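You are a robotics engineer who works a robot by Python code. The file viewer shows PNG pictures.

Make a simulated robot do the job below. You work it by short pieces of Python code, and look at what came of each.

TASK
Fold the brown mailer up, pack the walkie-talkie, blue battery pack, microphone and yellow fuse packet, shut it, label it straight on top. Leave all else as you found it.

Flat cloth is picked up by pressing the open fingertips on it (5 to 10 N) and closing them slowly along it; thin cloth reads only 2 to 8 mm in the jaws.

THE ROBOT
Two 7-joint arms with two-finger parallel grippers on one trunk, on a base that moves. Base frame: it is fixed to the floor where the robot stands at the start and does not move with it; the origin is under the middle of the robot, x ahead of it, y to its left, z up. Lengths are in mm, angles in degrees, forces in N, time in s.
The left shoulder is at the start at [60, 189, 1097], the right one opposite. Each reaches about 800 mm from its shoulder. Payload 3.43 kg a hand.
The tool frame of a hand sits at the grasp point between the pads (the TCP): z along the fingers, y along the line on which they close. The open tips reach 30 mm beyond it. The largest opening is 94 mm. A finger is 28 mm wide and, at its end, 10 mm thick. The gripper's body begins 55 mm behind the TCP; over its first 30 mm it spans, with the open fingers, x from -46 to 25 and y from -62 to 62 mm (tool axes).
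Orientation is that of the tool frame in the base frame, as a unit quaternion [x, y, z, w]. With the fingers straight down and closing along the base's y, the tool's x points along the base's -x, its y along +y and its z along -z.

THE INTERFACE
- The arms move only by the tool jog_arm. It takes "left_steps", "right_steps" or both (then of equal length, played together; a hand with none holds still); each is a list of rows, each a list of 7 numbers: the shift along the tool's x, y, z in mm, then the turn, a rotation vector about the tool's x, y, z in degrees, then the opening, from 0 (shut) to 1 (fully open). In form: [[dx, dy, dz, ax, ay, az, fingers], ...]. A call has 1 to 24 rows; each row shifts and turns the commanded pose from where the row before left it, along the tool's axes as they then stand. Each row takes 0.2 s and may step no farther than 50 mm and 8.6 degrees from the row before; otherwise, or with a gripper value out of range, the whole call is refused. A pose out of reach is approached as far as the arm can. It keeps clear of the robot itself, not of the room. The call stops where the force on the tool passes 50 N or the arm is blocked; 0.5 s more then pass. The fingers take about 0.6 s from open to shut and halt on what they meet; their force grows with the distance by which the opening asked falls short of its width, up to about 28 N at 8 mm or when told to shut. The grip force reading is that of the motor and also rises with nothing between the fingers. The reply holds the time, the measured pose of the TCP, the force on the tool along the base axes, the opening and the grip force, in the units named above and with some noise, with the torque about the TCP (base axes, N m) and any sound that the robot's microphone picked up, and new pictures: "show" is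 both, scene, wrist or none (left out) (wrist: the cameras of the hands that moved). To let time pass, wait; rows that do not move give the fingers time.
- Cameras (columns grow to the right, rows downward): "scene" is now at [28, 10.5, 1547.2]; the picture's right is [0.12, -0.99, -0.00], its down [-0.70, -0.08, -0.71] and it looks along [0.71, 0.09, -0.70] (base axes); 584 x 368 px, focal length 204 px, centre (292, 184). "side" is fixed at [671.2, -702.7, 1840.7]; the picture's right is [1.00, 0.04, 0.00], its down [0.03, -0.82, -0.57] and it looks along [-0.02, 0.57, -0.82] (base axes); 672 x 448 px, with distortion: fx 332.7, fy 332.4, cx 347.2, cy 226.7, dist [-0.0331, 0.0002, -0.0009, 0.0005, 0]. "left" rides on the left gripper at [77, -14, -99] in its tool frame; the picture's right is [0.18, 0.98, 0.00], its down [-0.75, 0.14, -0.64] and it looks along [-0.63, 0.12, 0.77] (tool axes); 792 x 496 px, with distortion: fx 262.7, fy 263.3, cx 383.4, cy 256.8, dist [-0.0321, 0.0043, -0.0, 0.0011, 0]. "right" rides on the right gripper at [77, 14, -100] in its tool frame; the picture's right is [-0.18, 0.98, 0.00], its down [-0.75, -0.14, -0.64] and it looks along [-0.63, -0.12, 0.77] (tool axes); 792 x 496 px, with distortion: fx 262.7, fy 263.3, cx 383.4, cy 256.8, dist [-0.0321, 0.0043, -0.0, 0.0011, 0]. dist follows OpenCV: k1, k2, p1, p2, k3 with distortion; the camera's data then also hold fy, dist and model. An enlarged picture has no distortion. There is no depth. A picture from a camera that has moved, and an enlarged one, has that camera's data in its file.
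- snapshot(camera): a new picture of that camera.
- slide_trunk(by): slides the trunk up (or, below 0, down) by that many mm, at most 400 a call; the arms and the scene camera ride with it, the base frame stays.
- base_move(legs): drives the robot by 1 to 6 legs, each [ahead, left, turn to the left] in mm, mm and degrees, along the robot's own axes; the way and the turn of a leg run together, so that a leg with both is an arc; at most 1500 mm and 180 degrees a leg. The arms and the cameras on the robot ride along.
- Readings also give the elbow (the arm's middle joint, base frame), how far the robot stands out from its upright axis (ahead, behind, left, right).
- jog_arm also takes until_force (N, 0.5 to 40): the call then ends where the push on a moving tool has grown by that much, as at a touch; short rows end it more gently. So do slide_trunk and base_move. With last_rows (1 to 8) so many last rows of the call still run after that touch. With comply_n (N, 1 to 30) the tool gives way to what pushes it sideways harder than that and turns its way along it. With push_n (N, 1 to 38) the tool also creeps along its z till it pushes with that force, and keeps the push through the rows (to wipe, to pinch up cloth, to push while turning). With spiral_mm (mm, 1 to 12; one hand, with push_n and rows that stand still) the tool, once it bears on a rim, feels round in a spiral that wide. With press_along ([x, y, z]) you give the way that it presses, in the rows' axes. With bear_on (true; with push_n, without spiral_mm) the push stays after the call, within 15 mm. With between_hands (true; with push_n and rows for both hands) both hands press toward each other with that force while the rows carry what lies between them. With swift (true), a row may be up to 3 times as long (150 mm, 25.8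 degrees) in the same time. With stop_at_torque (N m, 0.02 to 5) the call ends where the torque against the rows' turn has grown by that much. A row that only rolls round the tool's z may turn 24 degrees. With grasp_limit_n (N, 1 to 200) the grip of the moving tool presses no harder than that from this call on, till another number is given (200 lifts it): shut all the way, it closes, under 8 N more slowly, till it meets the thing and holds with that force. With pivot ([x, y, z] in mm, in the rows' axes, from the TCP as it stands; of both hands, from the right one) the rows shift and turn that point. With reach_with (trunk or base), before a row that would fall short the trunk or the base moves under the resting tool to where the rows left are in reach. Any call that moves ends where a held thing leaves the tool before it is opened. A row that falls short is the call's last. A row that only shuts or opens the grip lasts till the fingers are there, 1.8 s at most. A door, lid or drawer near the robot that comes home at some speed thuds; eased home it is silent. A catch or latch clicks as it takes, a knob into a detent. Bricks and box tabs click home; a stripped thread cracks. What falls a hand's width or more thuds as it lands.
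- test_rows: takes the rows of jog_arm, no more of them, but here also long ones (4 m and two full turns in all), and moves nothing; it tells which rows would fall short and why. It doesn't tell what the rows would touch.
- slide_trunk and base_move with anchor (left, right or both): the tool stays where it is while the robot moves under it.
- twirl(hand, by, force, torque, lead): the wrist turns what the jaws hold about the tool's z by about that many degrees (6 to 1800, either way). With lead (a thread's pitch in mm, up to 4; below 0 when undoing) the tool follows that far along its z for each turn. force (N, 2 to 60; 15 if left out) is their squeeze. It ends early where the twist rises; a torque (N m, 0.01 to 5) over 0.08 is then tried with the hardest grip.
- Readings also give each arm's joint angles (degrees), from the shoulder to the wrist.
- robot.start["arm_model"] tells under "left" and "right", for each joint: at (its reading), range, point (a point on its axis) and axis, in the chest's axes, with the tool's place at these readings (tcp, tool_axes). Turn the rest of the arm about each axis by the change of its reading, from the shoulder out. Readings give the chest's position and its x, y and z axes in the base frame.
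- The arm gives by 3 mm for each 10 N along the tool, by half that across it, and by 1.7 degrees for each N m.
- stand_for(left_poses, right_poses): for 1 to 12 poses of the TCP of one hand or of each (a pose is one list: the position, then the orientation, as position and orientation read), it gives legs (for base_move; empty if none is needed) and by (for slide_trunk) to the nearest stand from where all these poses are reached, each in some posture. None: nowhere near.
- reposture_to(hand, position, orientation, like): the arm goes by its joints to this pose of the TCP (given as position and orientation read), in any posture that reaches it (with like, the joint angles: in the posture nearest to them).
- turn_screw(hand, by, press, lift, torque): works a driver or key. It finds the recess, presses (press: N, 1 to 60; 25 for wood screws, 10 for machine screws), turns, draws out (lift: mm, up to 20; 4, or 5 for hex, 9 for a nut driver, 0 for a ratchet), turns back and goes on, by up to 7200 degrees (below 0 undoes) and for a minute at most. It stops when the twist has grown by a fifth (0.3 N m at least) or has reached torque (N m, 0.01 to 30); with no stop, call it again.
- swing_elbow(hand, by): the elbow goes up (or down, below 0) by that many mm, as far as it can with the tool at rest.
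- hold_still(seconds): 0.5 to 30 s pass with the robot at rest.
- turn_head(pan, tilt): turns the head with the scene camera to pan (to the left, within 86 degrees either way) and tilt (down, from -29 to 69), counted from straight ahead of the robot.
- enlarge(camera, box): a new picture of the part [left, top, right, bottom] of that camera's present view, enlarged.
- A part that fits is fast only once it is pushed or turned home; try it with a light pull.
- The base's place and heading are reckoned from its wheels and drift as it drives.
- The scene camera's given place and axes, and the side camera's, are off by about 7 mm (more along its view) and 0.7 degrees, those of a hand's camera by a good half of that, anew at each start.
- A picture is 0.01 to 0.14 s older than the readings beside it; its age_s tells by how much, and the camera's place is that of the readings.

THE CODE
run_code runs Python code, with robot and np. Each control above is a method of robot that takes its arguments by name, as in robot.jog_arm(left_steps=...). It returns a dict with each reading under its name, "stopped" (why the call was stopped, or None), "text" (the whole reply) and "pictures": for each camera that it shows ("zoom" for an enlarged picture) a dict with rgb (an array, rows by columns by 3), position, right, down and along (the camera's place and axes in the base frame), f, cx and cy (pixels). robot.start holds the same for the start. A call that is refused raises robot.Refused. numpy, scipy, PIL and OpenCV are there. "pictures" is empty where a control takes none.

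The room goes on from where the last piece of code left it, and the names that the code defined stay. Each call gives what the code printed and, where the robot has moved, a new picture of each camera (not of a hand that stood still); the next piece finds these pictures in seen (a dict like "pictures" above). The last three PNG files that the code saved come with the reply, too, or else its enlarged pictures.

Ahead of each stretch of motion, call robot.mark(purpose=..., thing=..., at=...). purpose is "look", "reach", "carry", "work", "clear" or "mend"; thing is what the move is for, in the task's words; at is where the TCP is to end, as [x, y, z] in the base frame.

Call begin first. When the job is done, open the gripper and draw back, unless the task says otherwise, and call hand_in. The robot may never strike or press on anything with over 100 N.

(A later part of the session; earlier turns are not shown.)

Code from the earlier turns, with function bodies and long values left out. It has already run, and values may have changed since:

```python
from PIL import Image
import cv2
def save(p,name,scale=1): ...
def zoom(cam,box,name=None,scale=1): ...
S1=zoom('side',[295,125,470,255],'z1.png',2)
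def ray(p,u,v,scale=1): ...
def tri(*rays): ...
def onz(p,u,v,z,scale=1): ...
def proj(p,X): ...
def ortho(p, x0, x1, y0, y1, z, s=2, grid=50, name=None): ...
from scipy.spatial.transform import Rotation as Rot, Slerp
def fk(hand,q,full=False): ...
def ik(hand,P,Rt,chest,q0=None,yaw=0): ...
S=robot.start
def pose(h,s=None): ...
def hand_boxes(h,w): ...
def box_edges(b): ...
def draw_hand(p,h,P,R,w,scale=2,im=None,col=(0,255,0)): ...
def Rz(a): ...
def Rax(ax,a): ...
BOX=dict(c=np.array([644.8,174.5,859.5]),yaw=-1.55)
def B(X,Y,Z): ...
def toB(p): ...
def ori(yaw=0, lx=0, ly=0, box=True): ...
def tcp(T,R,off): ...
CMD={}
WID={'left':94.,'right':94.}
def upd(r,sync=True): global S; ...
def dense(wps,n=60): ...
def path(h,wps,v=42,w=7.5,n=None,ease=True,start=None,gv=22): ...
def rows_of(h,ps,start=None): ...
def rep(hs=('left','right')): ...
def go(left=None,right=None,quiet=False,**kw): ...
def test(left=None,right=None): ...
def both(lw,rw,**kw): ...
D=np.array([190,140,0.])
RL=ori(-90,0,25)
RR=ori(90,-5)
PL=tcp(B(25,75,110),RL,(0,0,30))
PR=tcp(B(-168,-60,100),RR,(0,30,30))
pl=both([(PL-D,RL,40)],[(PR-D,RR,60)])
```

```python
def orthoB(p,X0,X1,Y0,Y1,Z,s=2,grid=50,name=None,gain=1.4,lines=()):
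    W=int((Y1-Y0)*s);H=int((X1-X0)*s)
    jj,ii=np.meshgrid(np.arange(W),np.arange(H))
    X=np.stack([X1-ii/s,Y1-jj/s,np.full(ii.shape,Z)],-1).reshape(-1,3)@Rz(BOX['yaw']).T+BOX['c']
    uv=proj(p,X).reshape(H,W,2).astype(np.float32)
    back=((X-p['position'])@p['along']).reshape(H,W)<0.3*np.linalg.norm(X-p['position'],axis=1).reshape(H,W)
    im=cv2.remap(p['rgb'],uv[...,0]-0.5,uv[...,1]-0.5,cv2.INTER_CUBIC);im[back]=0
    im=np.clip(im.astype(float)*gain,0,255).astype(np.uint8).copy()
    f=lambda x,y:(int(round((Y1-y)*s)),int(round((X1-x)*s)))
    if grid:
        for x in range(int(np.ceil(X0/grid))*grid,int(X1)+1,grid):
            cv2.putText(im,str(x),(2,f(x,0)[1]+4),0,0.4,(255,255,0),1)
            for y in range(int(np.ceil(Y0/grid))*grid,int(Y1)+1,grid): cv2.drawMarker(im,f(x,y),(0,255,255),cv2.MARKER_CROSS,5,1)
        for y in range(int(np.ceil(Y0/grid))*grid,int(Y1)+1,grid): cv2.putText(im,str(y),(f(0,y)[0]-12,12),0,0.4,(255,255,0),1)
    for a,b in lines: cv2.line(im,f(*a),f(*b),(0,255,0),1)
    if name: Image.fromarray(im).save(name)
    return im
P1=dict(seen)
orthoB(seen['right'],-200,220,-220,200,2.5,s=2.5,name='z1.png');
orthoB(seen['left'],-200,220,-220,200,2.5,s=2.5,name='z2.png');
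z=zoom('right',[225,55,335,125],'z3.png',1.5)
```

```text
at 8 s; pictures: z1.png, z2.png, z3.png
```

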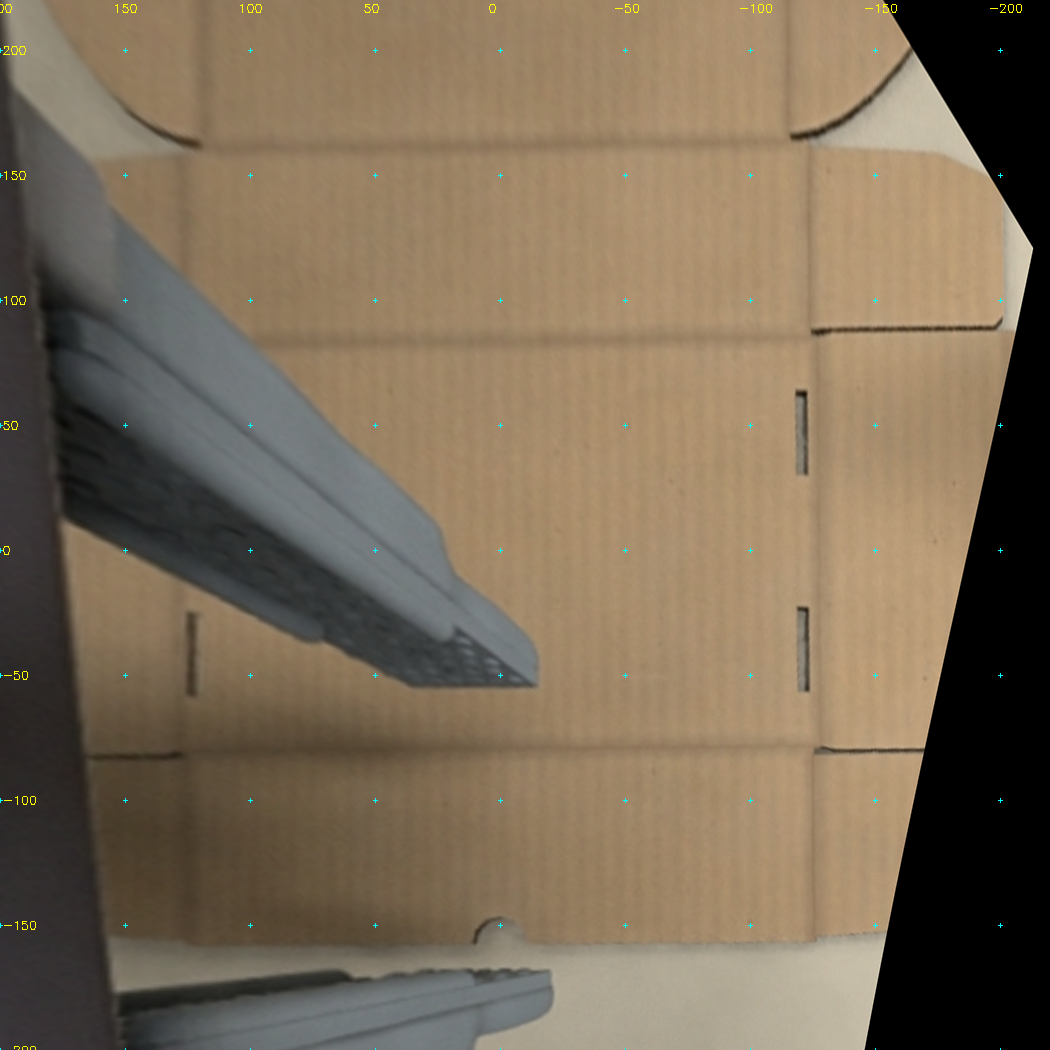

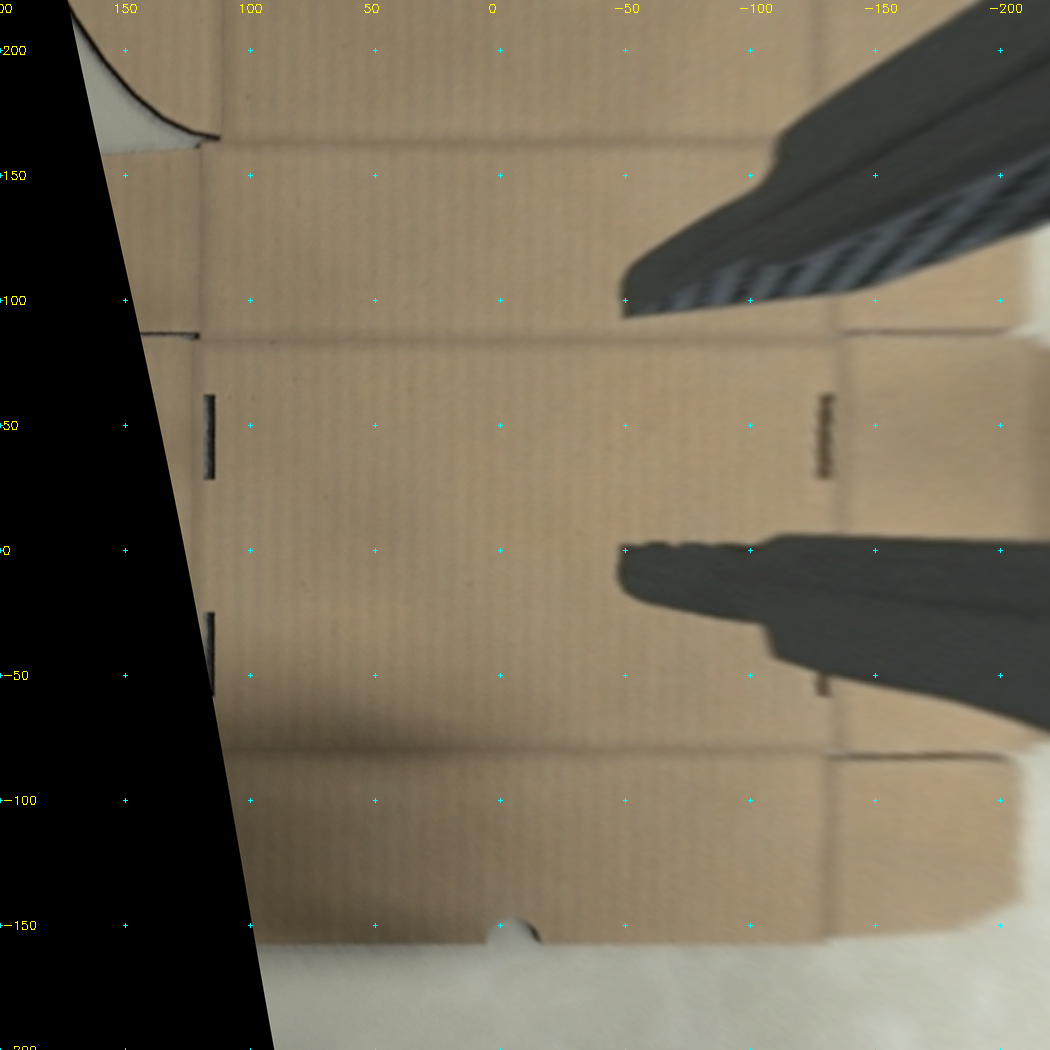

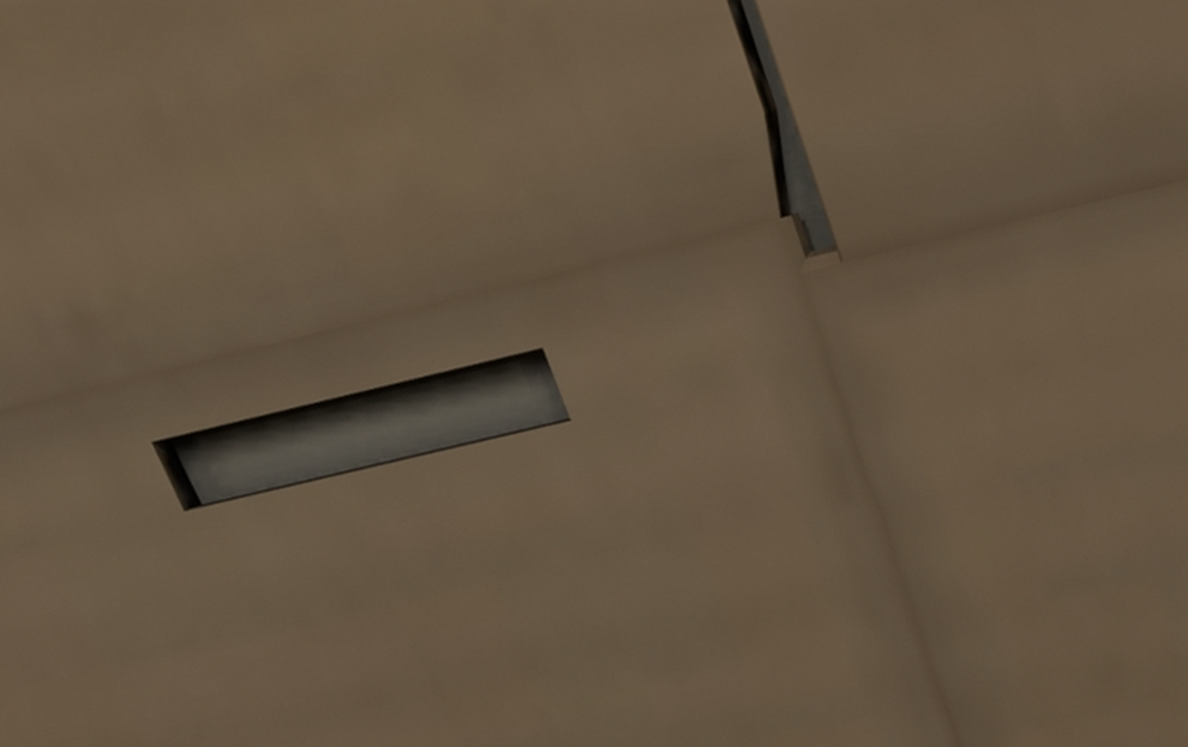

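```python
BOX['c']=B(2,-2,0)
def low(h):
    P,R=pose(h);w=S[h+'_gripper_width']
    c=np.array([[x,y,30] for x in(-14,14) for y in(-w/2-10,-w/2,w/2,w/2+10)])@R.T+P
    return c[:,2].min()
def line(h,d,step,w=None):
    d=np.array(d,float);n=int(np.ceil(np.linalg.norm(d)/step-1e-6));P,R=CMD[h]
    return [(P+d*(i+1)/n,R,WID[h] if w is None else w) for i in range(n)]
robot.mark(purpose='reach',thing='brown mailer',at=list(tcp(B(25,55,8),RL,(0,0,30))))
go(**both([(tcp(B(25,55,22),RL,(0,0,30)),RL,40)],[(tcp(B(-166,-60,14),RR,(0,30,30)),RR,60)],v=30))
print(low('left'),low('right'))
r=go(left=line('left',[0,0,-22],1.5),until_force=8);print(r['text']);print(low('left'))
```

```text
left tcp [673.3 238.8 907.7] tipsB [24.7 54.4 21. ] err [-0.3 -0.6 -1. ] [ 0.1  0.1 -0. ] F [-1.0, 0.3, 0.0] T [0.0, 0.01, -0.04] w 40.2 g 0.0 q [  -1   50   18   89   48   34 -134]
right tcp [508.3 114.9 906.5] tipsB [-134.3  -61.3   17.1] err [ 1.9 -1.3  0.5] [-0.1  0.1 -0.1] F [0.2, -0.5, -0.5] T [-0.01, -0.03, 0.05] w 59.9 g 0.1 q [-35  20  48 104 -34   5 -20]
t 9.8 stopped: None {"left joints allow a turn about the tool's z of": [40.0, -310.0], "right joints allow a turn about the tool's z of": [220.0, -270.0]}
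874.5607868149709 873.1955011342772
left tcp [673.8 238.8 896.6] tipsB [25.3 54.4  9.9] err [0. 0. 0.] [0. 0. 0.] F [0.1, -0.3, -0.6] T [0.02, -0.02, 0.01] w 40.2 g 0.0 q [  -1   51   18   87   49   34 -135]
t 12.8 stopped: stopped in row 13 (left hand): the force on the tool changed by as much as was asked; the commanded pose now lies on the row's line, as far along as the tool got {"left joints allow a turn about the tool's z of": [40.0, -310.0], 'stopped in row 13 (left hand)': "the force on the tool changed by as much as was asked; the commanded pose now lies on the row's line, as far along as the tool got"}
t: 12.8
left_position: [673.8, 238.8, 896.6]
left_orientation: [0.7, 0.681, -0.154, 0.151]
left_contact_force: [0.1, -0.3, -0.6]
left_ft_torque: [0.02, -0.02, 0.01]
left_gripper_width: 40.2
left_finger_force: 0.0
left_joint angles: [-0.7, 51.1, 18.4, 87.4, 49.3, 33.7, -135.1]
left_elbow: [537.9, 326.2, 1317.4]
right_position: [507.9, 115.2, 906.7]
right_orientation: [-0.696, 0.716, -0.032, 0.03]
right_contact_force: [0.0, 0.0, 0.1]
right_ft_torque: [0.0, 0.0, 0.04]
right_gripper_width: 59.9
right_finger_force: 0.0
right_joint angles: [-34.7, 19.5, 48.0, 104.0, -34.5, 5.4, -19.4]
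right_elbow: [427.1, 73.0, 1373.2]
left joints allow a turn about the tool's z of: [40.0, -310.0]
trunk travel left (down, up): [-768.0, 222.0]
robot x, y, heading: [190.1, 140.9, -0.1]
stands out: [539.0, 252.0, 259.0, 279.0]
chest position: [193.9, 140.5, 1195.2]
chest axes: [[1.0, 0.0019, -0.0017], [-0.0019, 1.0, -0.0005], [0.0017, 0.0005, 1.0]]
head pan, tilt: [6.9, 44.5]
stopped in row 13 (left hand): the force on the tool changed by as much as was asked; the commanded pose now lies on the row's line, as far along as the tool got
863.4445040278803
at 13 s; pictures: scene, right, left, side
```

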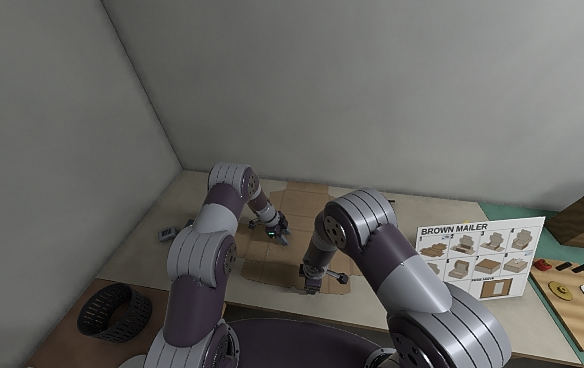

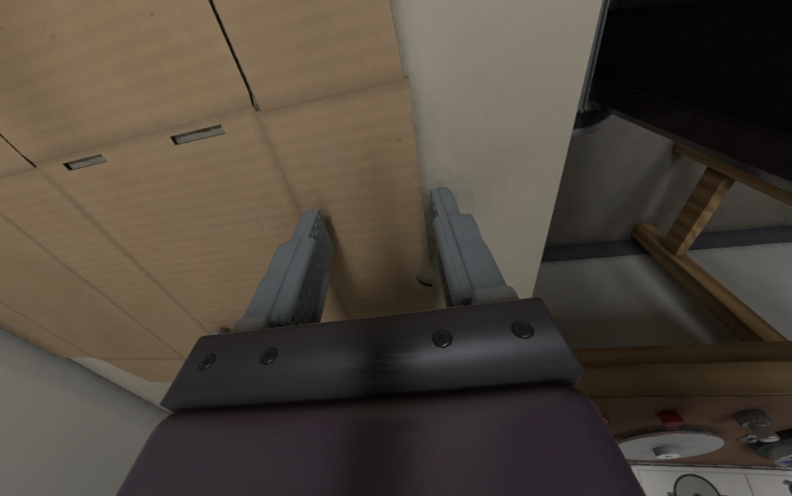

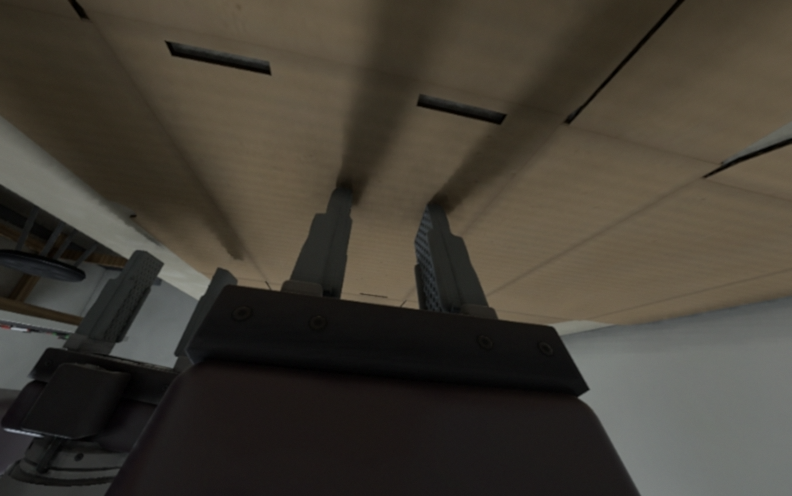

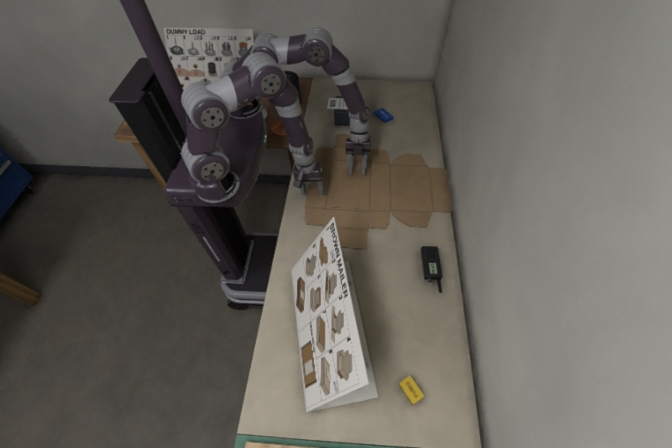

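```python
def still(h,n,w=None): return [(*CMD[h],WID[h] if w is None else w)]*n
def along(h,d): return [float(x) for x in CMD[h][1].T@np.array(d,float)]
robot.mark(purpose='work',thing='brown mailer',at=list(CMD['left'][0]))
r=go(left=still('left',4),push_n=18,press_along=along('left',[0,0,-1]),bear_on=True);print(low('left'))
robot.mark(purpose='reach',thing='brown mailer front wall',at=list(tcp(B(-165,-60,2),RR,(0,30,30))))
r=go(right=line('right',[0,0,-7],3.5)+[(CMD['right'][0]+[0,0,-7-i],CMD['right'][1],60) for i in range(1,12)],until_force=3);print(low('right'));rep(['left'])
```

```text
left tcp [673.5 238.8 896.3] tipsB [25.  54.4  9.6] err [0. 0. 0.] [0. 0. 0.] F [-2.3, -1.0, 17.9] T [-0.09, 0.13, 0.05] w 40.2 g 0.1 q [   0   52   18   87   49   34 -135]
t 13.7 stopped: None {'left_mean force': [-1.97, -1.09, 14.51], 'left_still pressing with': 18, 'right_mean force': [-0.14, -0.02, -0.3], "left joints allow a turn about the tool's z of": [40.0, -310.0]}
863.1535017754903
right tcp [506.4 115.8 893.8] tipsB [-136.1  -60.4    4.4] err [0. 0. 0.] [0. 0. 0.] F [1.0, -0.3, 2.5] T [-0.01, 0.03, 0.03] w 59.9 g 0.0 q [-35  20  52 100 -36   5 -18]
t 16.3 stopped: stopped in row 10 (right hand): the force on the tool changed by as much as was asked; the commanded pose now lies on the row's line, as far along as the tool got {'left_still pressing with': 18, "right joints allow a turn about the tool's z of": [220.0, -270.0], 'stopped in row 10 (right hand)': "the force on the tool changed by as much as was asked; the commanded pose now lies on the row's line, as far along as the tool got"}
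860.3971539368604
left tcp [673.5 238.8 896.3] tipsB [25.  54.4  9.6] err [0. 0. 0.] [0. 0. 0.] F [-3.6, -1.9, 17.3] T [-0.04, 0.13, 0.0] w 40.2 g 0.1 q [   0   52   18   87   49   34 -135]
t 16.3 stopped: stopped in row 10 (right hand): the force on the tool changed by as much as was asked; the commanded pose now lies on the row's line, as far along as the tool got {'left_still pressing with': 18, "right joints allow a turn about the tool's z of": [220.0, -270.0], 'stopped in row 10 (right hand)': "the force on the tool changed by as much as was asked; the commanded pose now lies on the row's line, as far along as the tool got"}
at 16 s; pictures: scene, right, side
```

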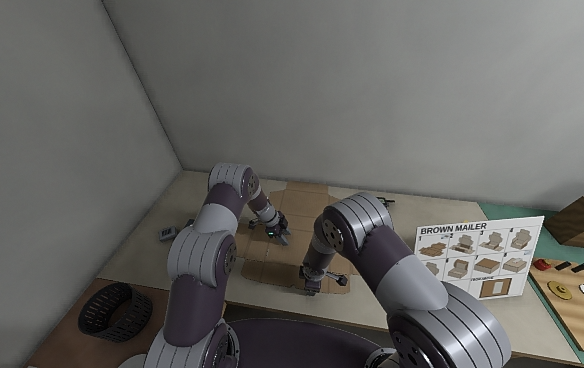

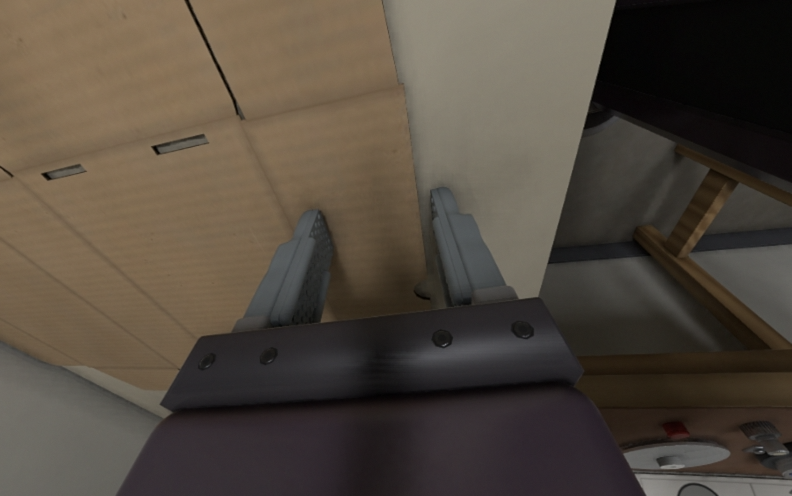

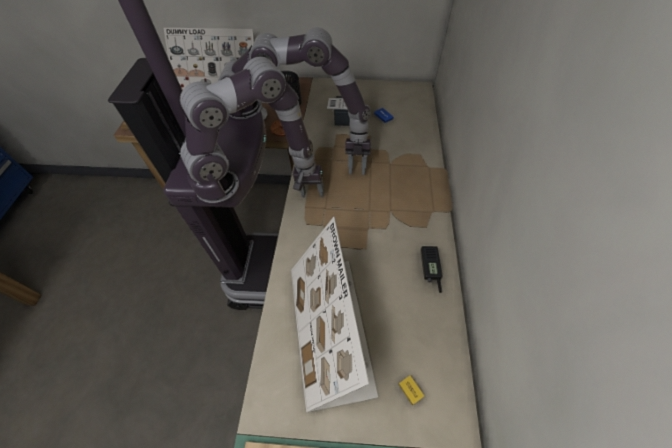

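```python
BOX['c'][2]=860.4
ex,ey,ez=Rz(BOX['yaw']).T
def pt(h,off): P,R=pose(h); return toB(P+R@np.array(off,float))
P,R=CMD['right']
ps=[(P+[0,0,0.7],R,60)]+[(P+[0,0,0.7]+ex*(2.0+0.6*i),R,60) for i in range(0,16)]
r=go(right=ps,until_force=5);print(pt('right',(0,30,30)),low('right'))
z=zoom('right',[380,150,500,250],'z1.png',1.5)
```

```text
right tcp [512.4 113.9 894. ] tipsB [-130.1  -62.1    3.7] err [0. 0. 0.] [0. 0. 0.] F [-1.3, 0.9, -1.0] T [0.02, 0.04, 0.05] w 60.3 g 0.3 q [-34  22  50 101 -36   5 -19]
t 19.1 stopped: stopped in row 12 (right hand): the force on the tool changed by as much as was asked; the commanded pose now lies on the row's line, as far along as the tool got {'left_still pressing with': 18, "right joints allow a turn about the tool's z of": [220.0, -270.0], 'stopped in row 12 (right hand)': "the force on the tool changed by as much as was asked; the commanded pose now lies on the row's line, as far along as the tool got"}
[-160.   -62.1    1.1] 860.5796275052703
at 19 s; pictures: scene, right, side, z1.png
```

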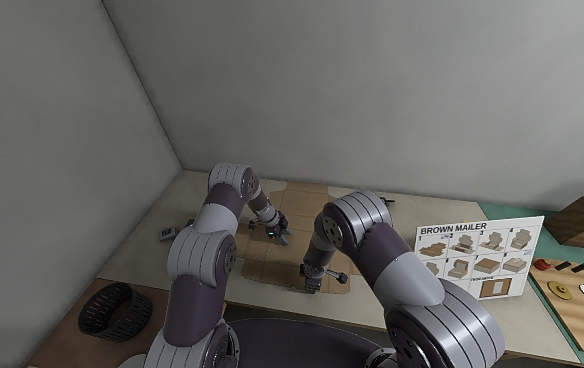

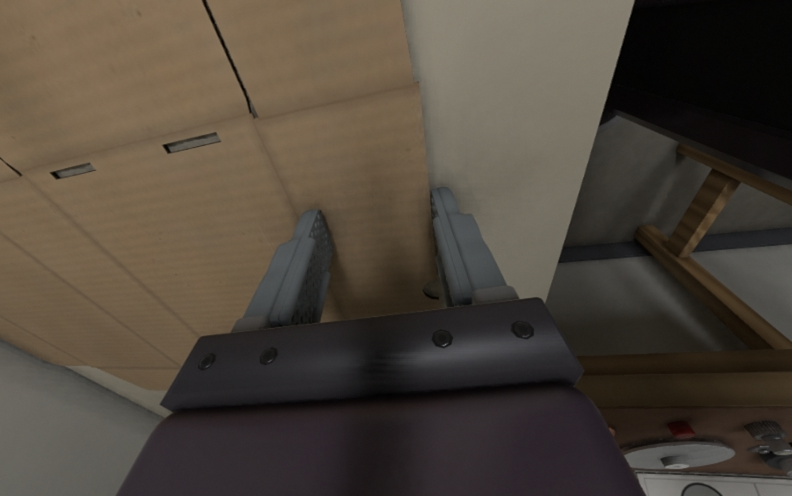

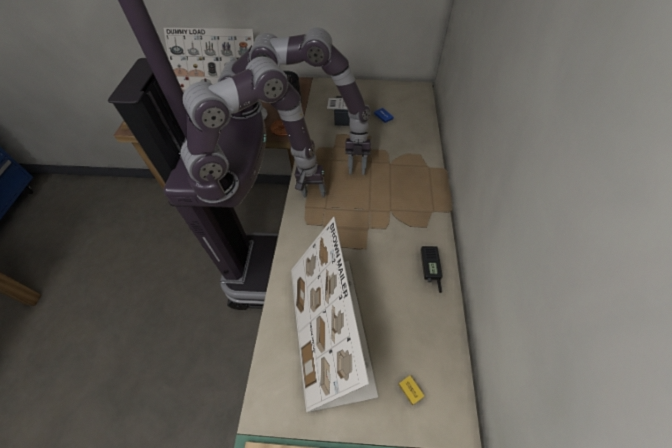

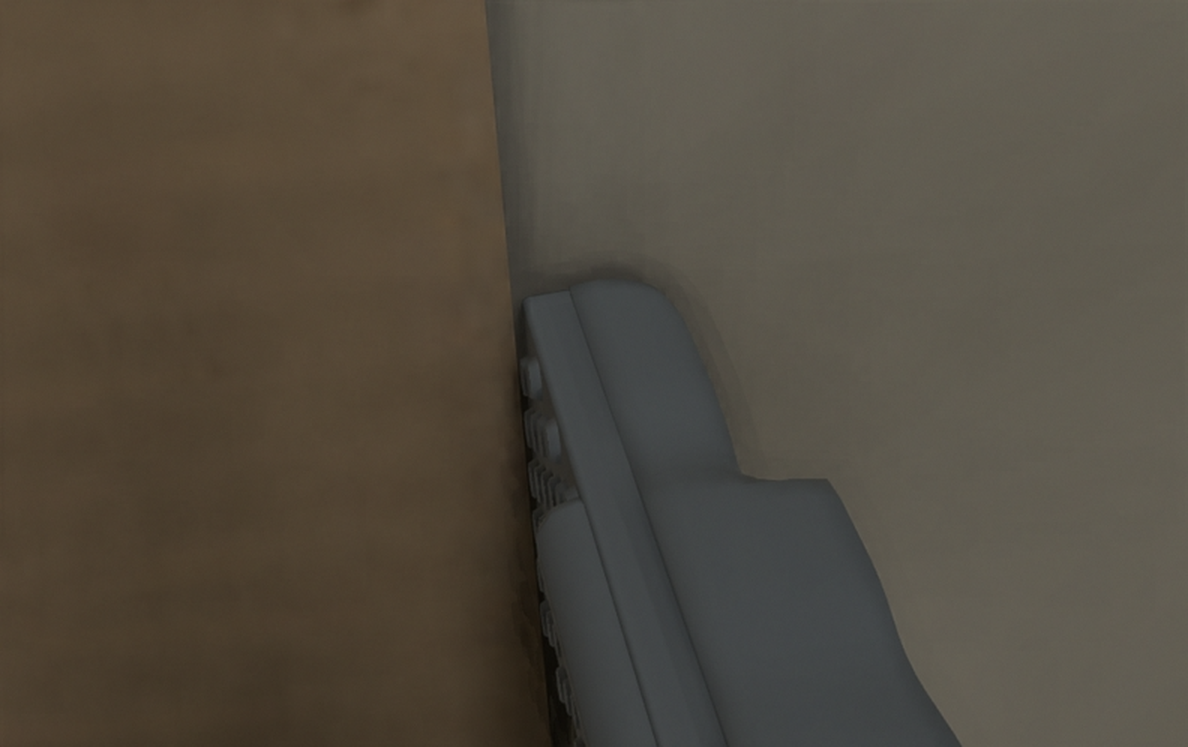

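```python
robot.mark(purpose='work',thing='brown mailer front wall',at=list(tcp(B(-83-76*np.cos(np.radians(30)),-62,39),RR,(0,30,30))))
P,R=CMD['right'];T0=P+R@np.array([0,30,30.])
def arcpt(phi,r): return T0+ex*(77-r*np.cos(np.radians(phi)))+ez*(r*np.sin(np.radians(phi)))
ps=[]
for phi,r in[(0,76.5),(0,76.1),(1.5,76.0),(4,76.0),(7,76),(11,76),(15,76),(19,76),(23,76),(27,76),(30,76)]:
    ps.append((tcp(arcpt(phi,r),R,(0,30,30)),R,60))
r=go(right=ps+[ps[-1]]*2);print(pt('right',(0,30,30)));rep(['left'])
z=zoom('side',[285,130,375,230],'z1.png',1.5)
z=zoom('right',[330,130,500,280],'z2.png',1.5)
```

```text
right tcp [525.2 114.1 930.1] tipsB [-117.3  -61.6   39.8] err [ 1.6  0.5 -1.9] [0. 0. 0.] F [0.1, 0.1, 0.9] T [0.01, 0.01, -0.02] w 60.0 g 0.0 q [-32  26  31 113 -26   6 -30]
t 22.4 stopped: None {'left_mean force': [-2.65, -1.77, 17.73], 'left_still pressing with': 18, 'right_mean force': [0.12, 0.01, -0.14], "right joints allow a turn about the tool's z of": [220.0, -200.0]}
[-147.2  -61.5   37.2]
left tcp [673.6 238.8 896.3] tipsB [25.1 54.4  8.7] err [0.1 0.  0. ] [0. 0. 0.] F [-3.2, -1.6, 17.7] T [-0.01, 0.13, -0.02] w 40.2 g 0.2 q [   0   52   18   87   49   34 -135]
t 22.4 stopped: None {'left_mean force': [-2.65, -1.77, 17.73], 'left_still pressing with': 18, 'right_mean force': [0.12, 0.01, -0.14], "right joints allow a turn about the tool's z of": [220.0, -200.0]}
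at 22 s; pictures: scene, right, side, z1.png, z2.png
```

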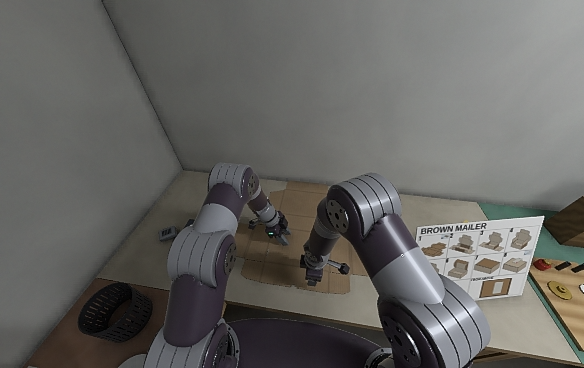

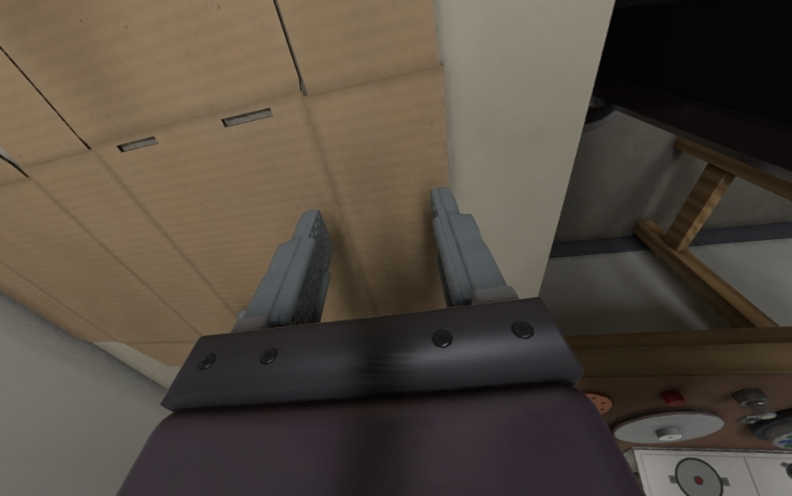

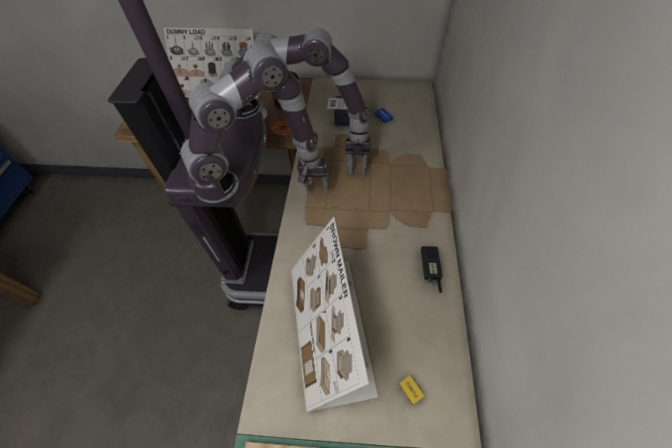

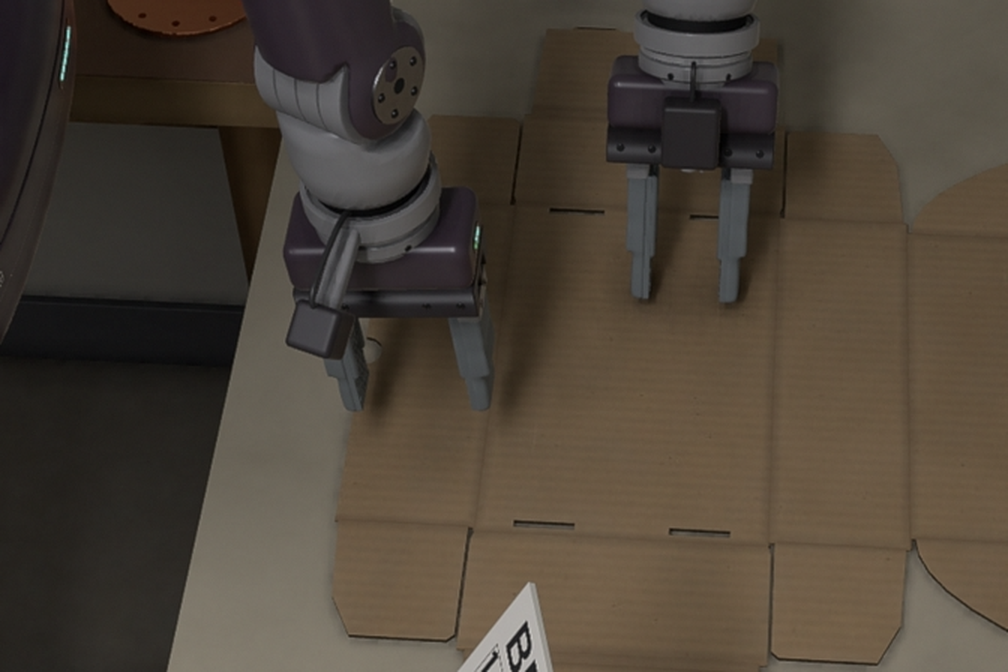

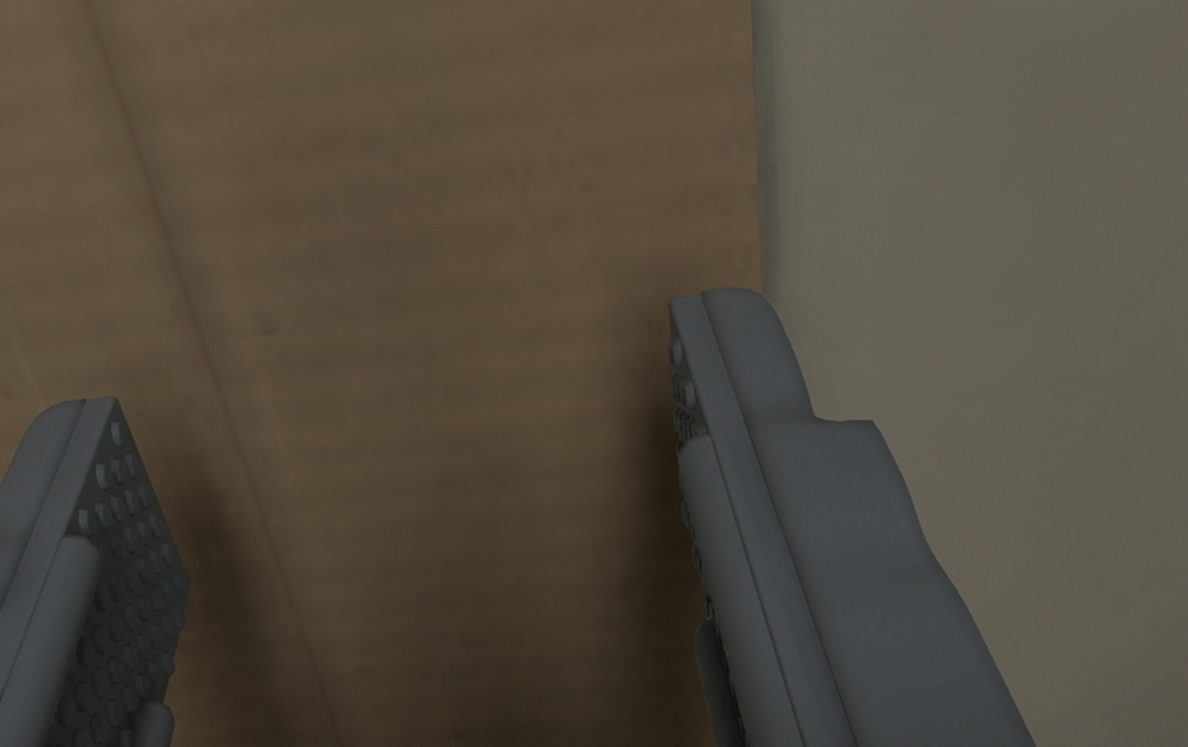

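```python
Sa=zoom('side',[295,125,470,255])
a=orthoB(S1,-180,-40,-230,-40,2.8,s=5,grid=10*5);b=orthoB(Sa,-180,-40,-230,-40,2.8,s=5)
Image.fromarray(np.vstack([a,b])).save('z1.png')
orthoB(seen['right'],-180,0,-200,20,2.8,s=5,name='z2.png');
```

```text
at 22 s; pictures: z1.png, z2.png
```

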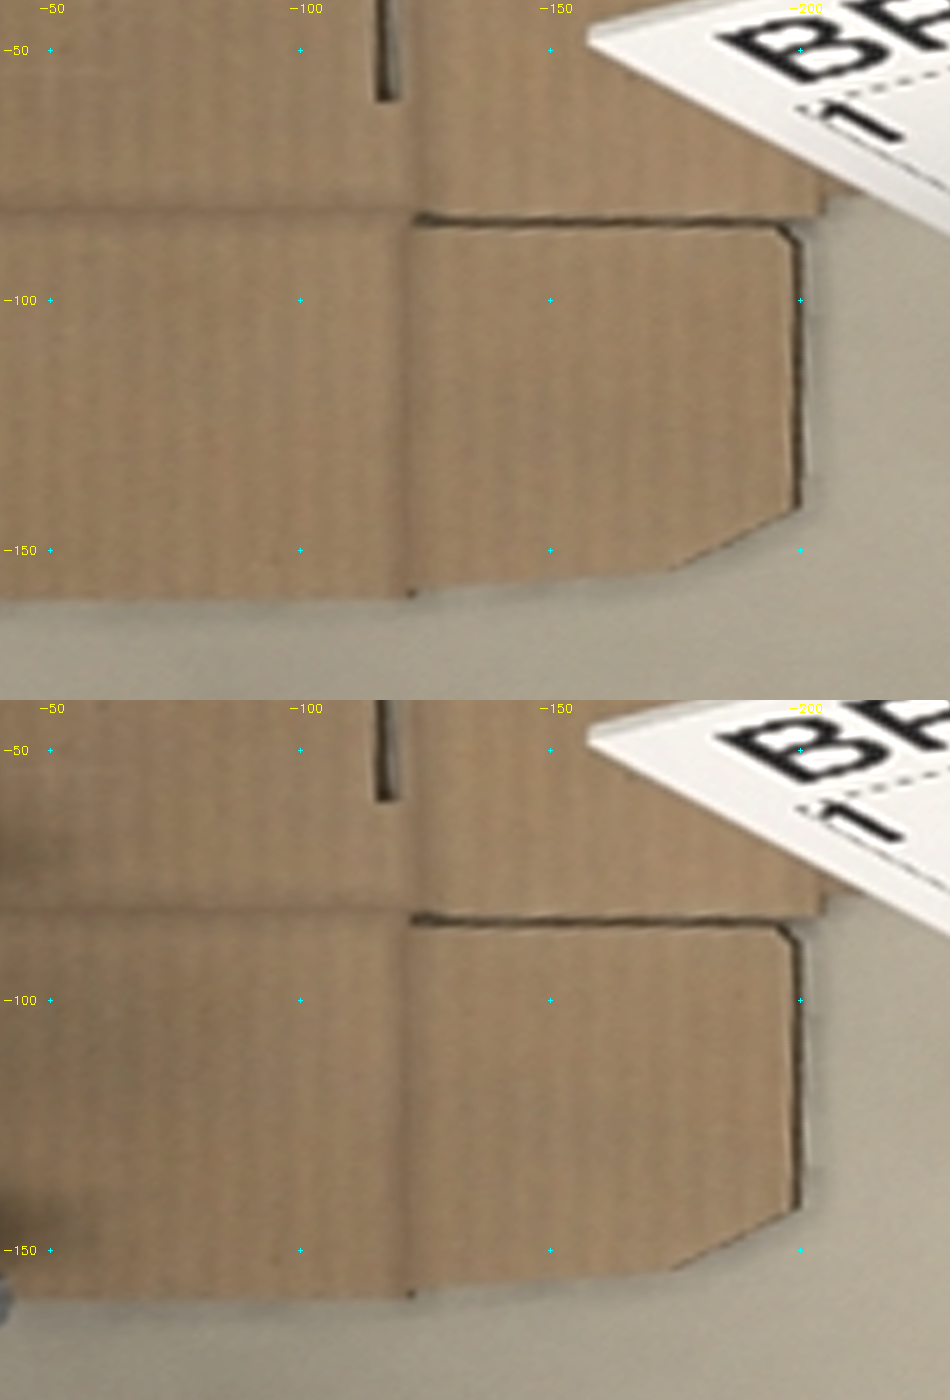

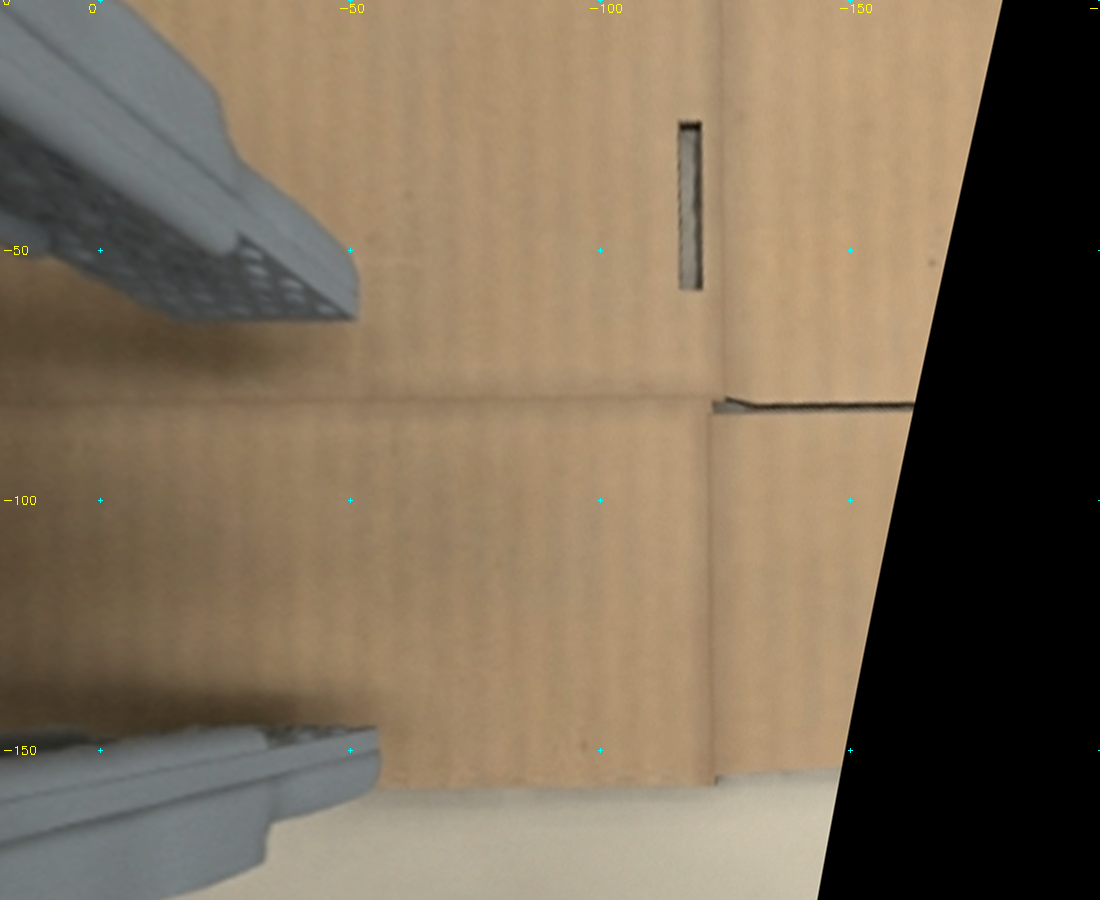

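```python
upd(S)
R2=ori(90,-2.5)
robot.mark(purpose='mend',thing='brown mailer front wall',at=list(tcp(B(-165,-55,1),R2,(0,47,30))))
go(right=path('right',[(tcp(B(-165,-55,7),R2,(0,47,30)),R2,94)],v=15),quiet=True)
print(pt('right',(0,47,30)))
r=go(right=line('right',[0,0,-11],1),until_force=3);print(pt('right',(0,47,30)),pt('right',(0,-47,30)),low('right'))
r=go(right=still('right',3,w=70),grasp_limit_n=5);w=S['right_gripper_width'];print(pt('right',(0,w/2,30)),pt('right',(0,-w/2,30)))
z=zoom('right',[400,140,540,250],'z1.png',1.5)
```

```text
[-165.9  -53.6    7.6]
right tcp [527.6 121.3 893. ] tipsB [-116.4  -54.3    2.6] err [0. 0. 0.] [0. 0. 0.] F [1.0, 0.9, 1.9] T [0.04, 0.06, -0.01] w 93.7 g 0.0 q [-33  37  26 111 -21   4 -35]
t 26.2 stopped: stopped in row 11 (right hand): the force on the tool changed by as much as was asked; the commanded pose now lies on the row's line, as far along as the tool got {'left_still pressing with': 18, "right joints allow a turn about the tool's z of": [220.0, -230.0], 'stopped in row 11 (right hand)': "the force on the tool changed by as much as was asked; the commanded pose now lies on the row's line, as far along as the tool got"}
[-163.4  -54.2    0.6] [-69.4 -54.4   4.7] 860.5105016198861
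right tcp [521.6 120.  892. ] tipsB [-122.7  -56.     1.6] err [-6.  -1.3 -1. ] [-0.6  0.6  0.5] F [-7.2, -1.9, 0.6] T [-0.07, 0.21, 0.1] w 71.7 g 3.8 q [-33  38  26 112 -21   4 -35]
t 28.6 stopped: None {'left_mean force': [-0.96, -1.46, 17.62], 'left_still pressing with': 18, 'right_mean force': [-3.88, 0.12, 0.44], "right joints allow a turn about the tool's z of": [220.0, -230.0]}
[-158.5  -56.3    0.4] [-86.8 -55.8   2.8]
at 29 s; pictures: scene, right, side, z1.png
```

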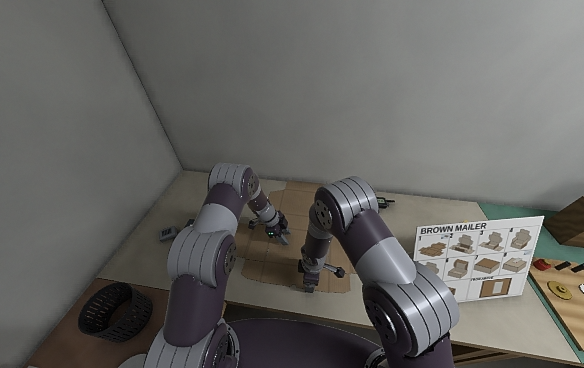

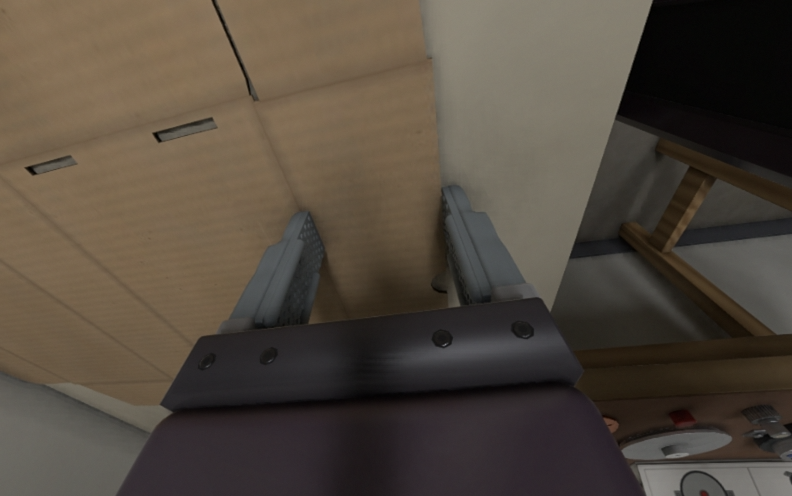

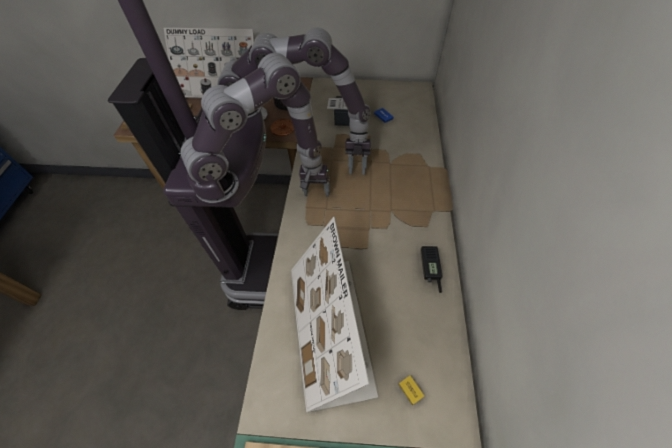

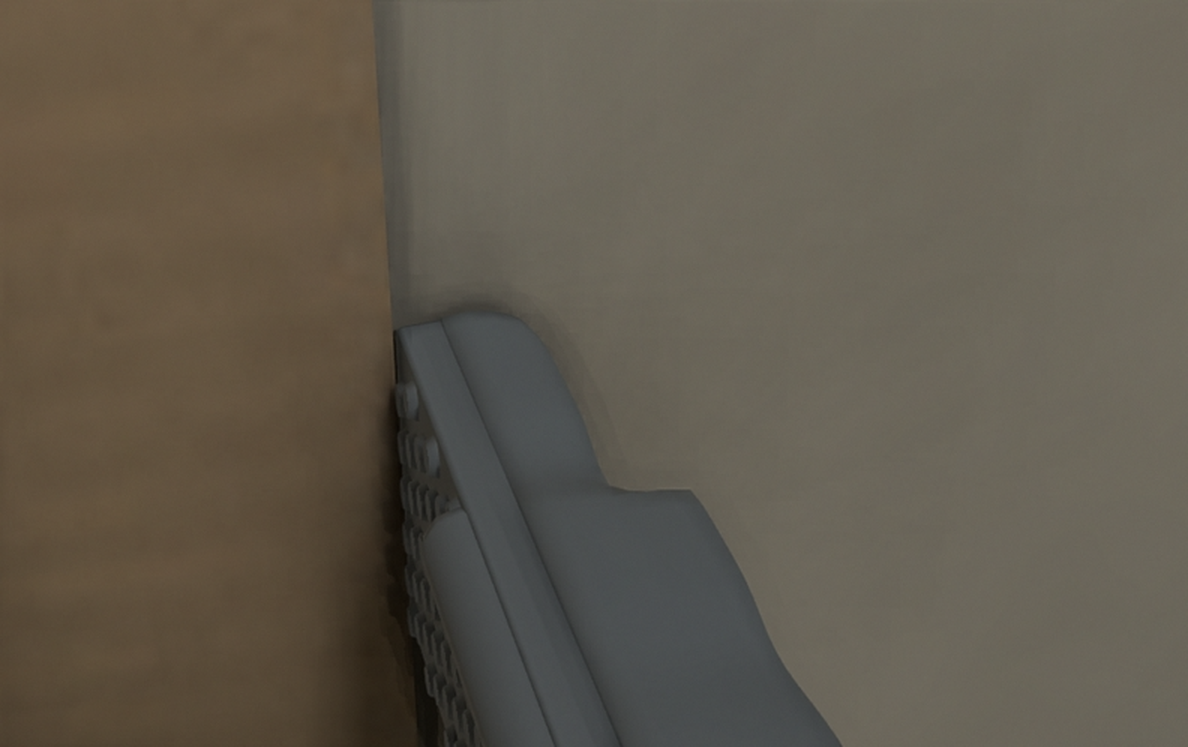

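```python
robot.mark(purpose='work',thing='brown mailer front wall',at=list(CMD['right'][0]+ex*7+ez*32))
Pc,Rc=CMD['right']
def arcd(phi,r=77): return ex*(77-r*np.cos(np.radians(phi)))+ez*(r*np.sin(np.radians(phi)))
r=go(right=[(Pc+arcd(phi),Rc,70) for phi in(2,6,11,17,22,25)]);w=S['right_gripper_width'];print(pt('right',(0,w/2,30)),pt('right',(0,-w/2,30)));rep(['left'])
z=zoom('side',[285,130,375,230],'z1.png',1.5)
z=zoom('right',[400,140,540,250],'z2.png',1.5)
```

```text
right tcp [534.  121.7 923.9] tipsB [-110.1  -53.9   33.5] err [-0.8  0.6 -1.6] [-0.4  0.1  0.3] F [0.3, -0.1, -0.1] T [0.02, -0.03, -0.02] w 70.1 g 0.1 q [-32  36  17 117 -12   8 -45]
t 30.3 stopped: None {'left_still pressing with': 18, "right joints allow a turn about the tool's z of": [220.0, -130.0]}
[-145.1  -54.1   32. ] [-75.  -53.8  35. ]
left tcp [674.3 240.  895.8] tipsB [25.9 55.6  8.2] err [ 0.7  1.2 -0.5] [ 0.  -0.1  0.3] F [-0.8, -1.5, 17.5] T [-0.04, 0.12, 0.16] w 40.5 g 0.0 q [   0   51   18   87   49   34 -135]
t 30.3 stopped: None {'left_still pressing with': 18, "right joints allow a turn about the tool's z of": [220.0, -130.0]}
at 30 s; pictures: scene, right, side, z1.png, z2.png
```

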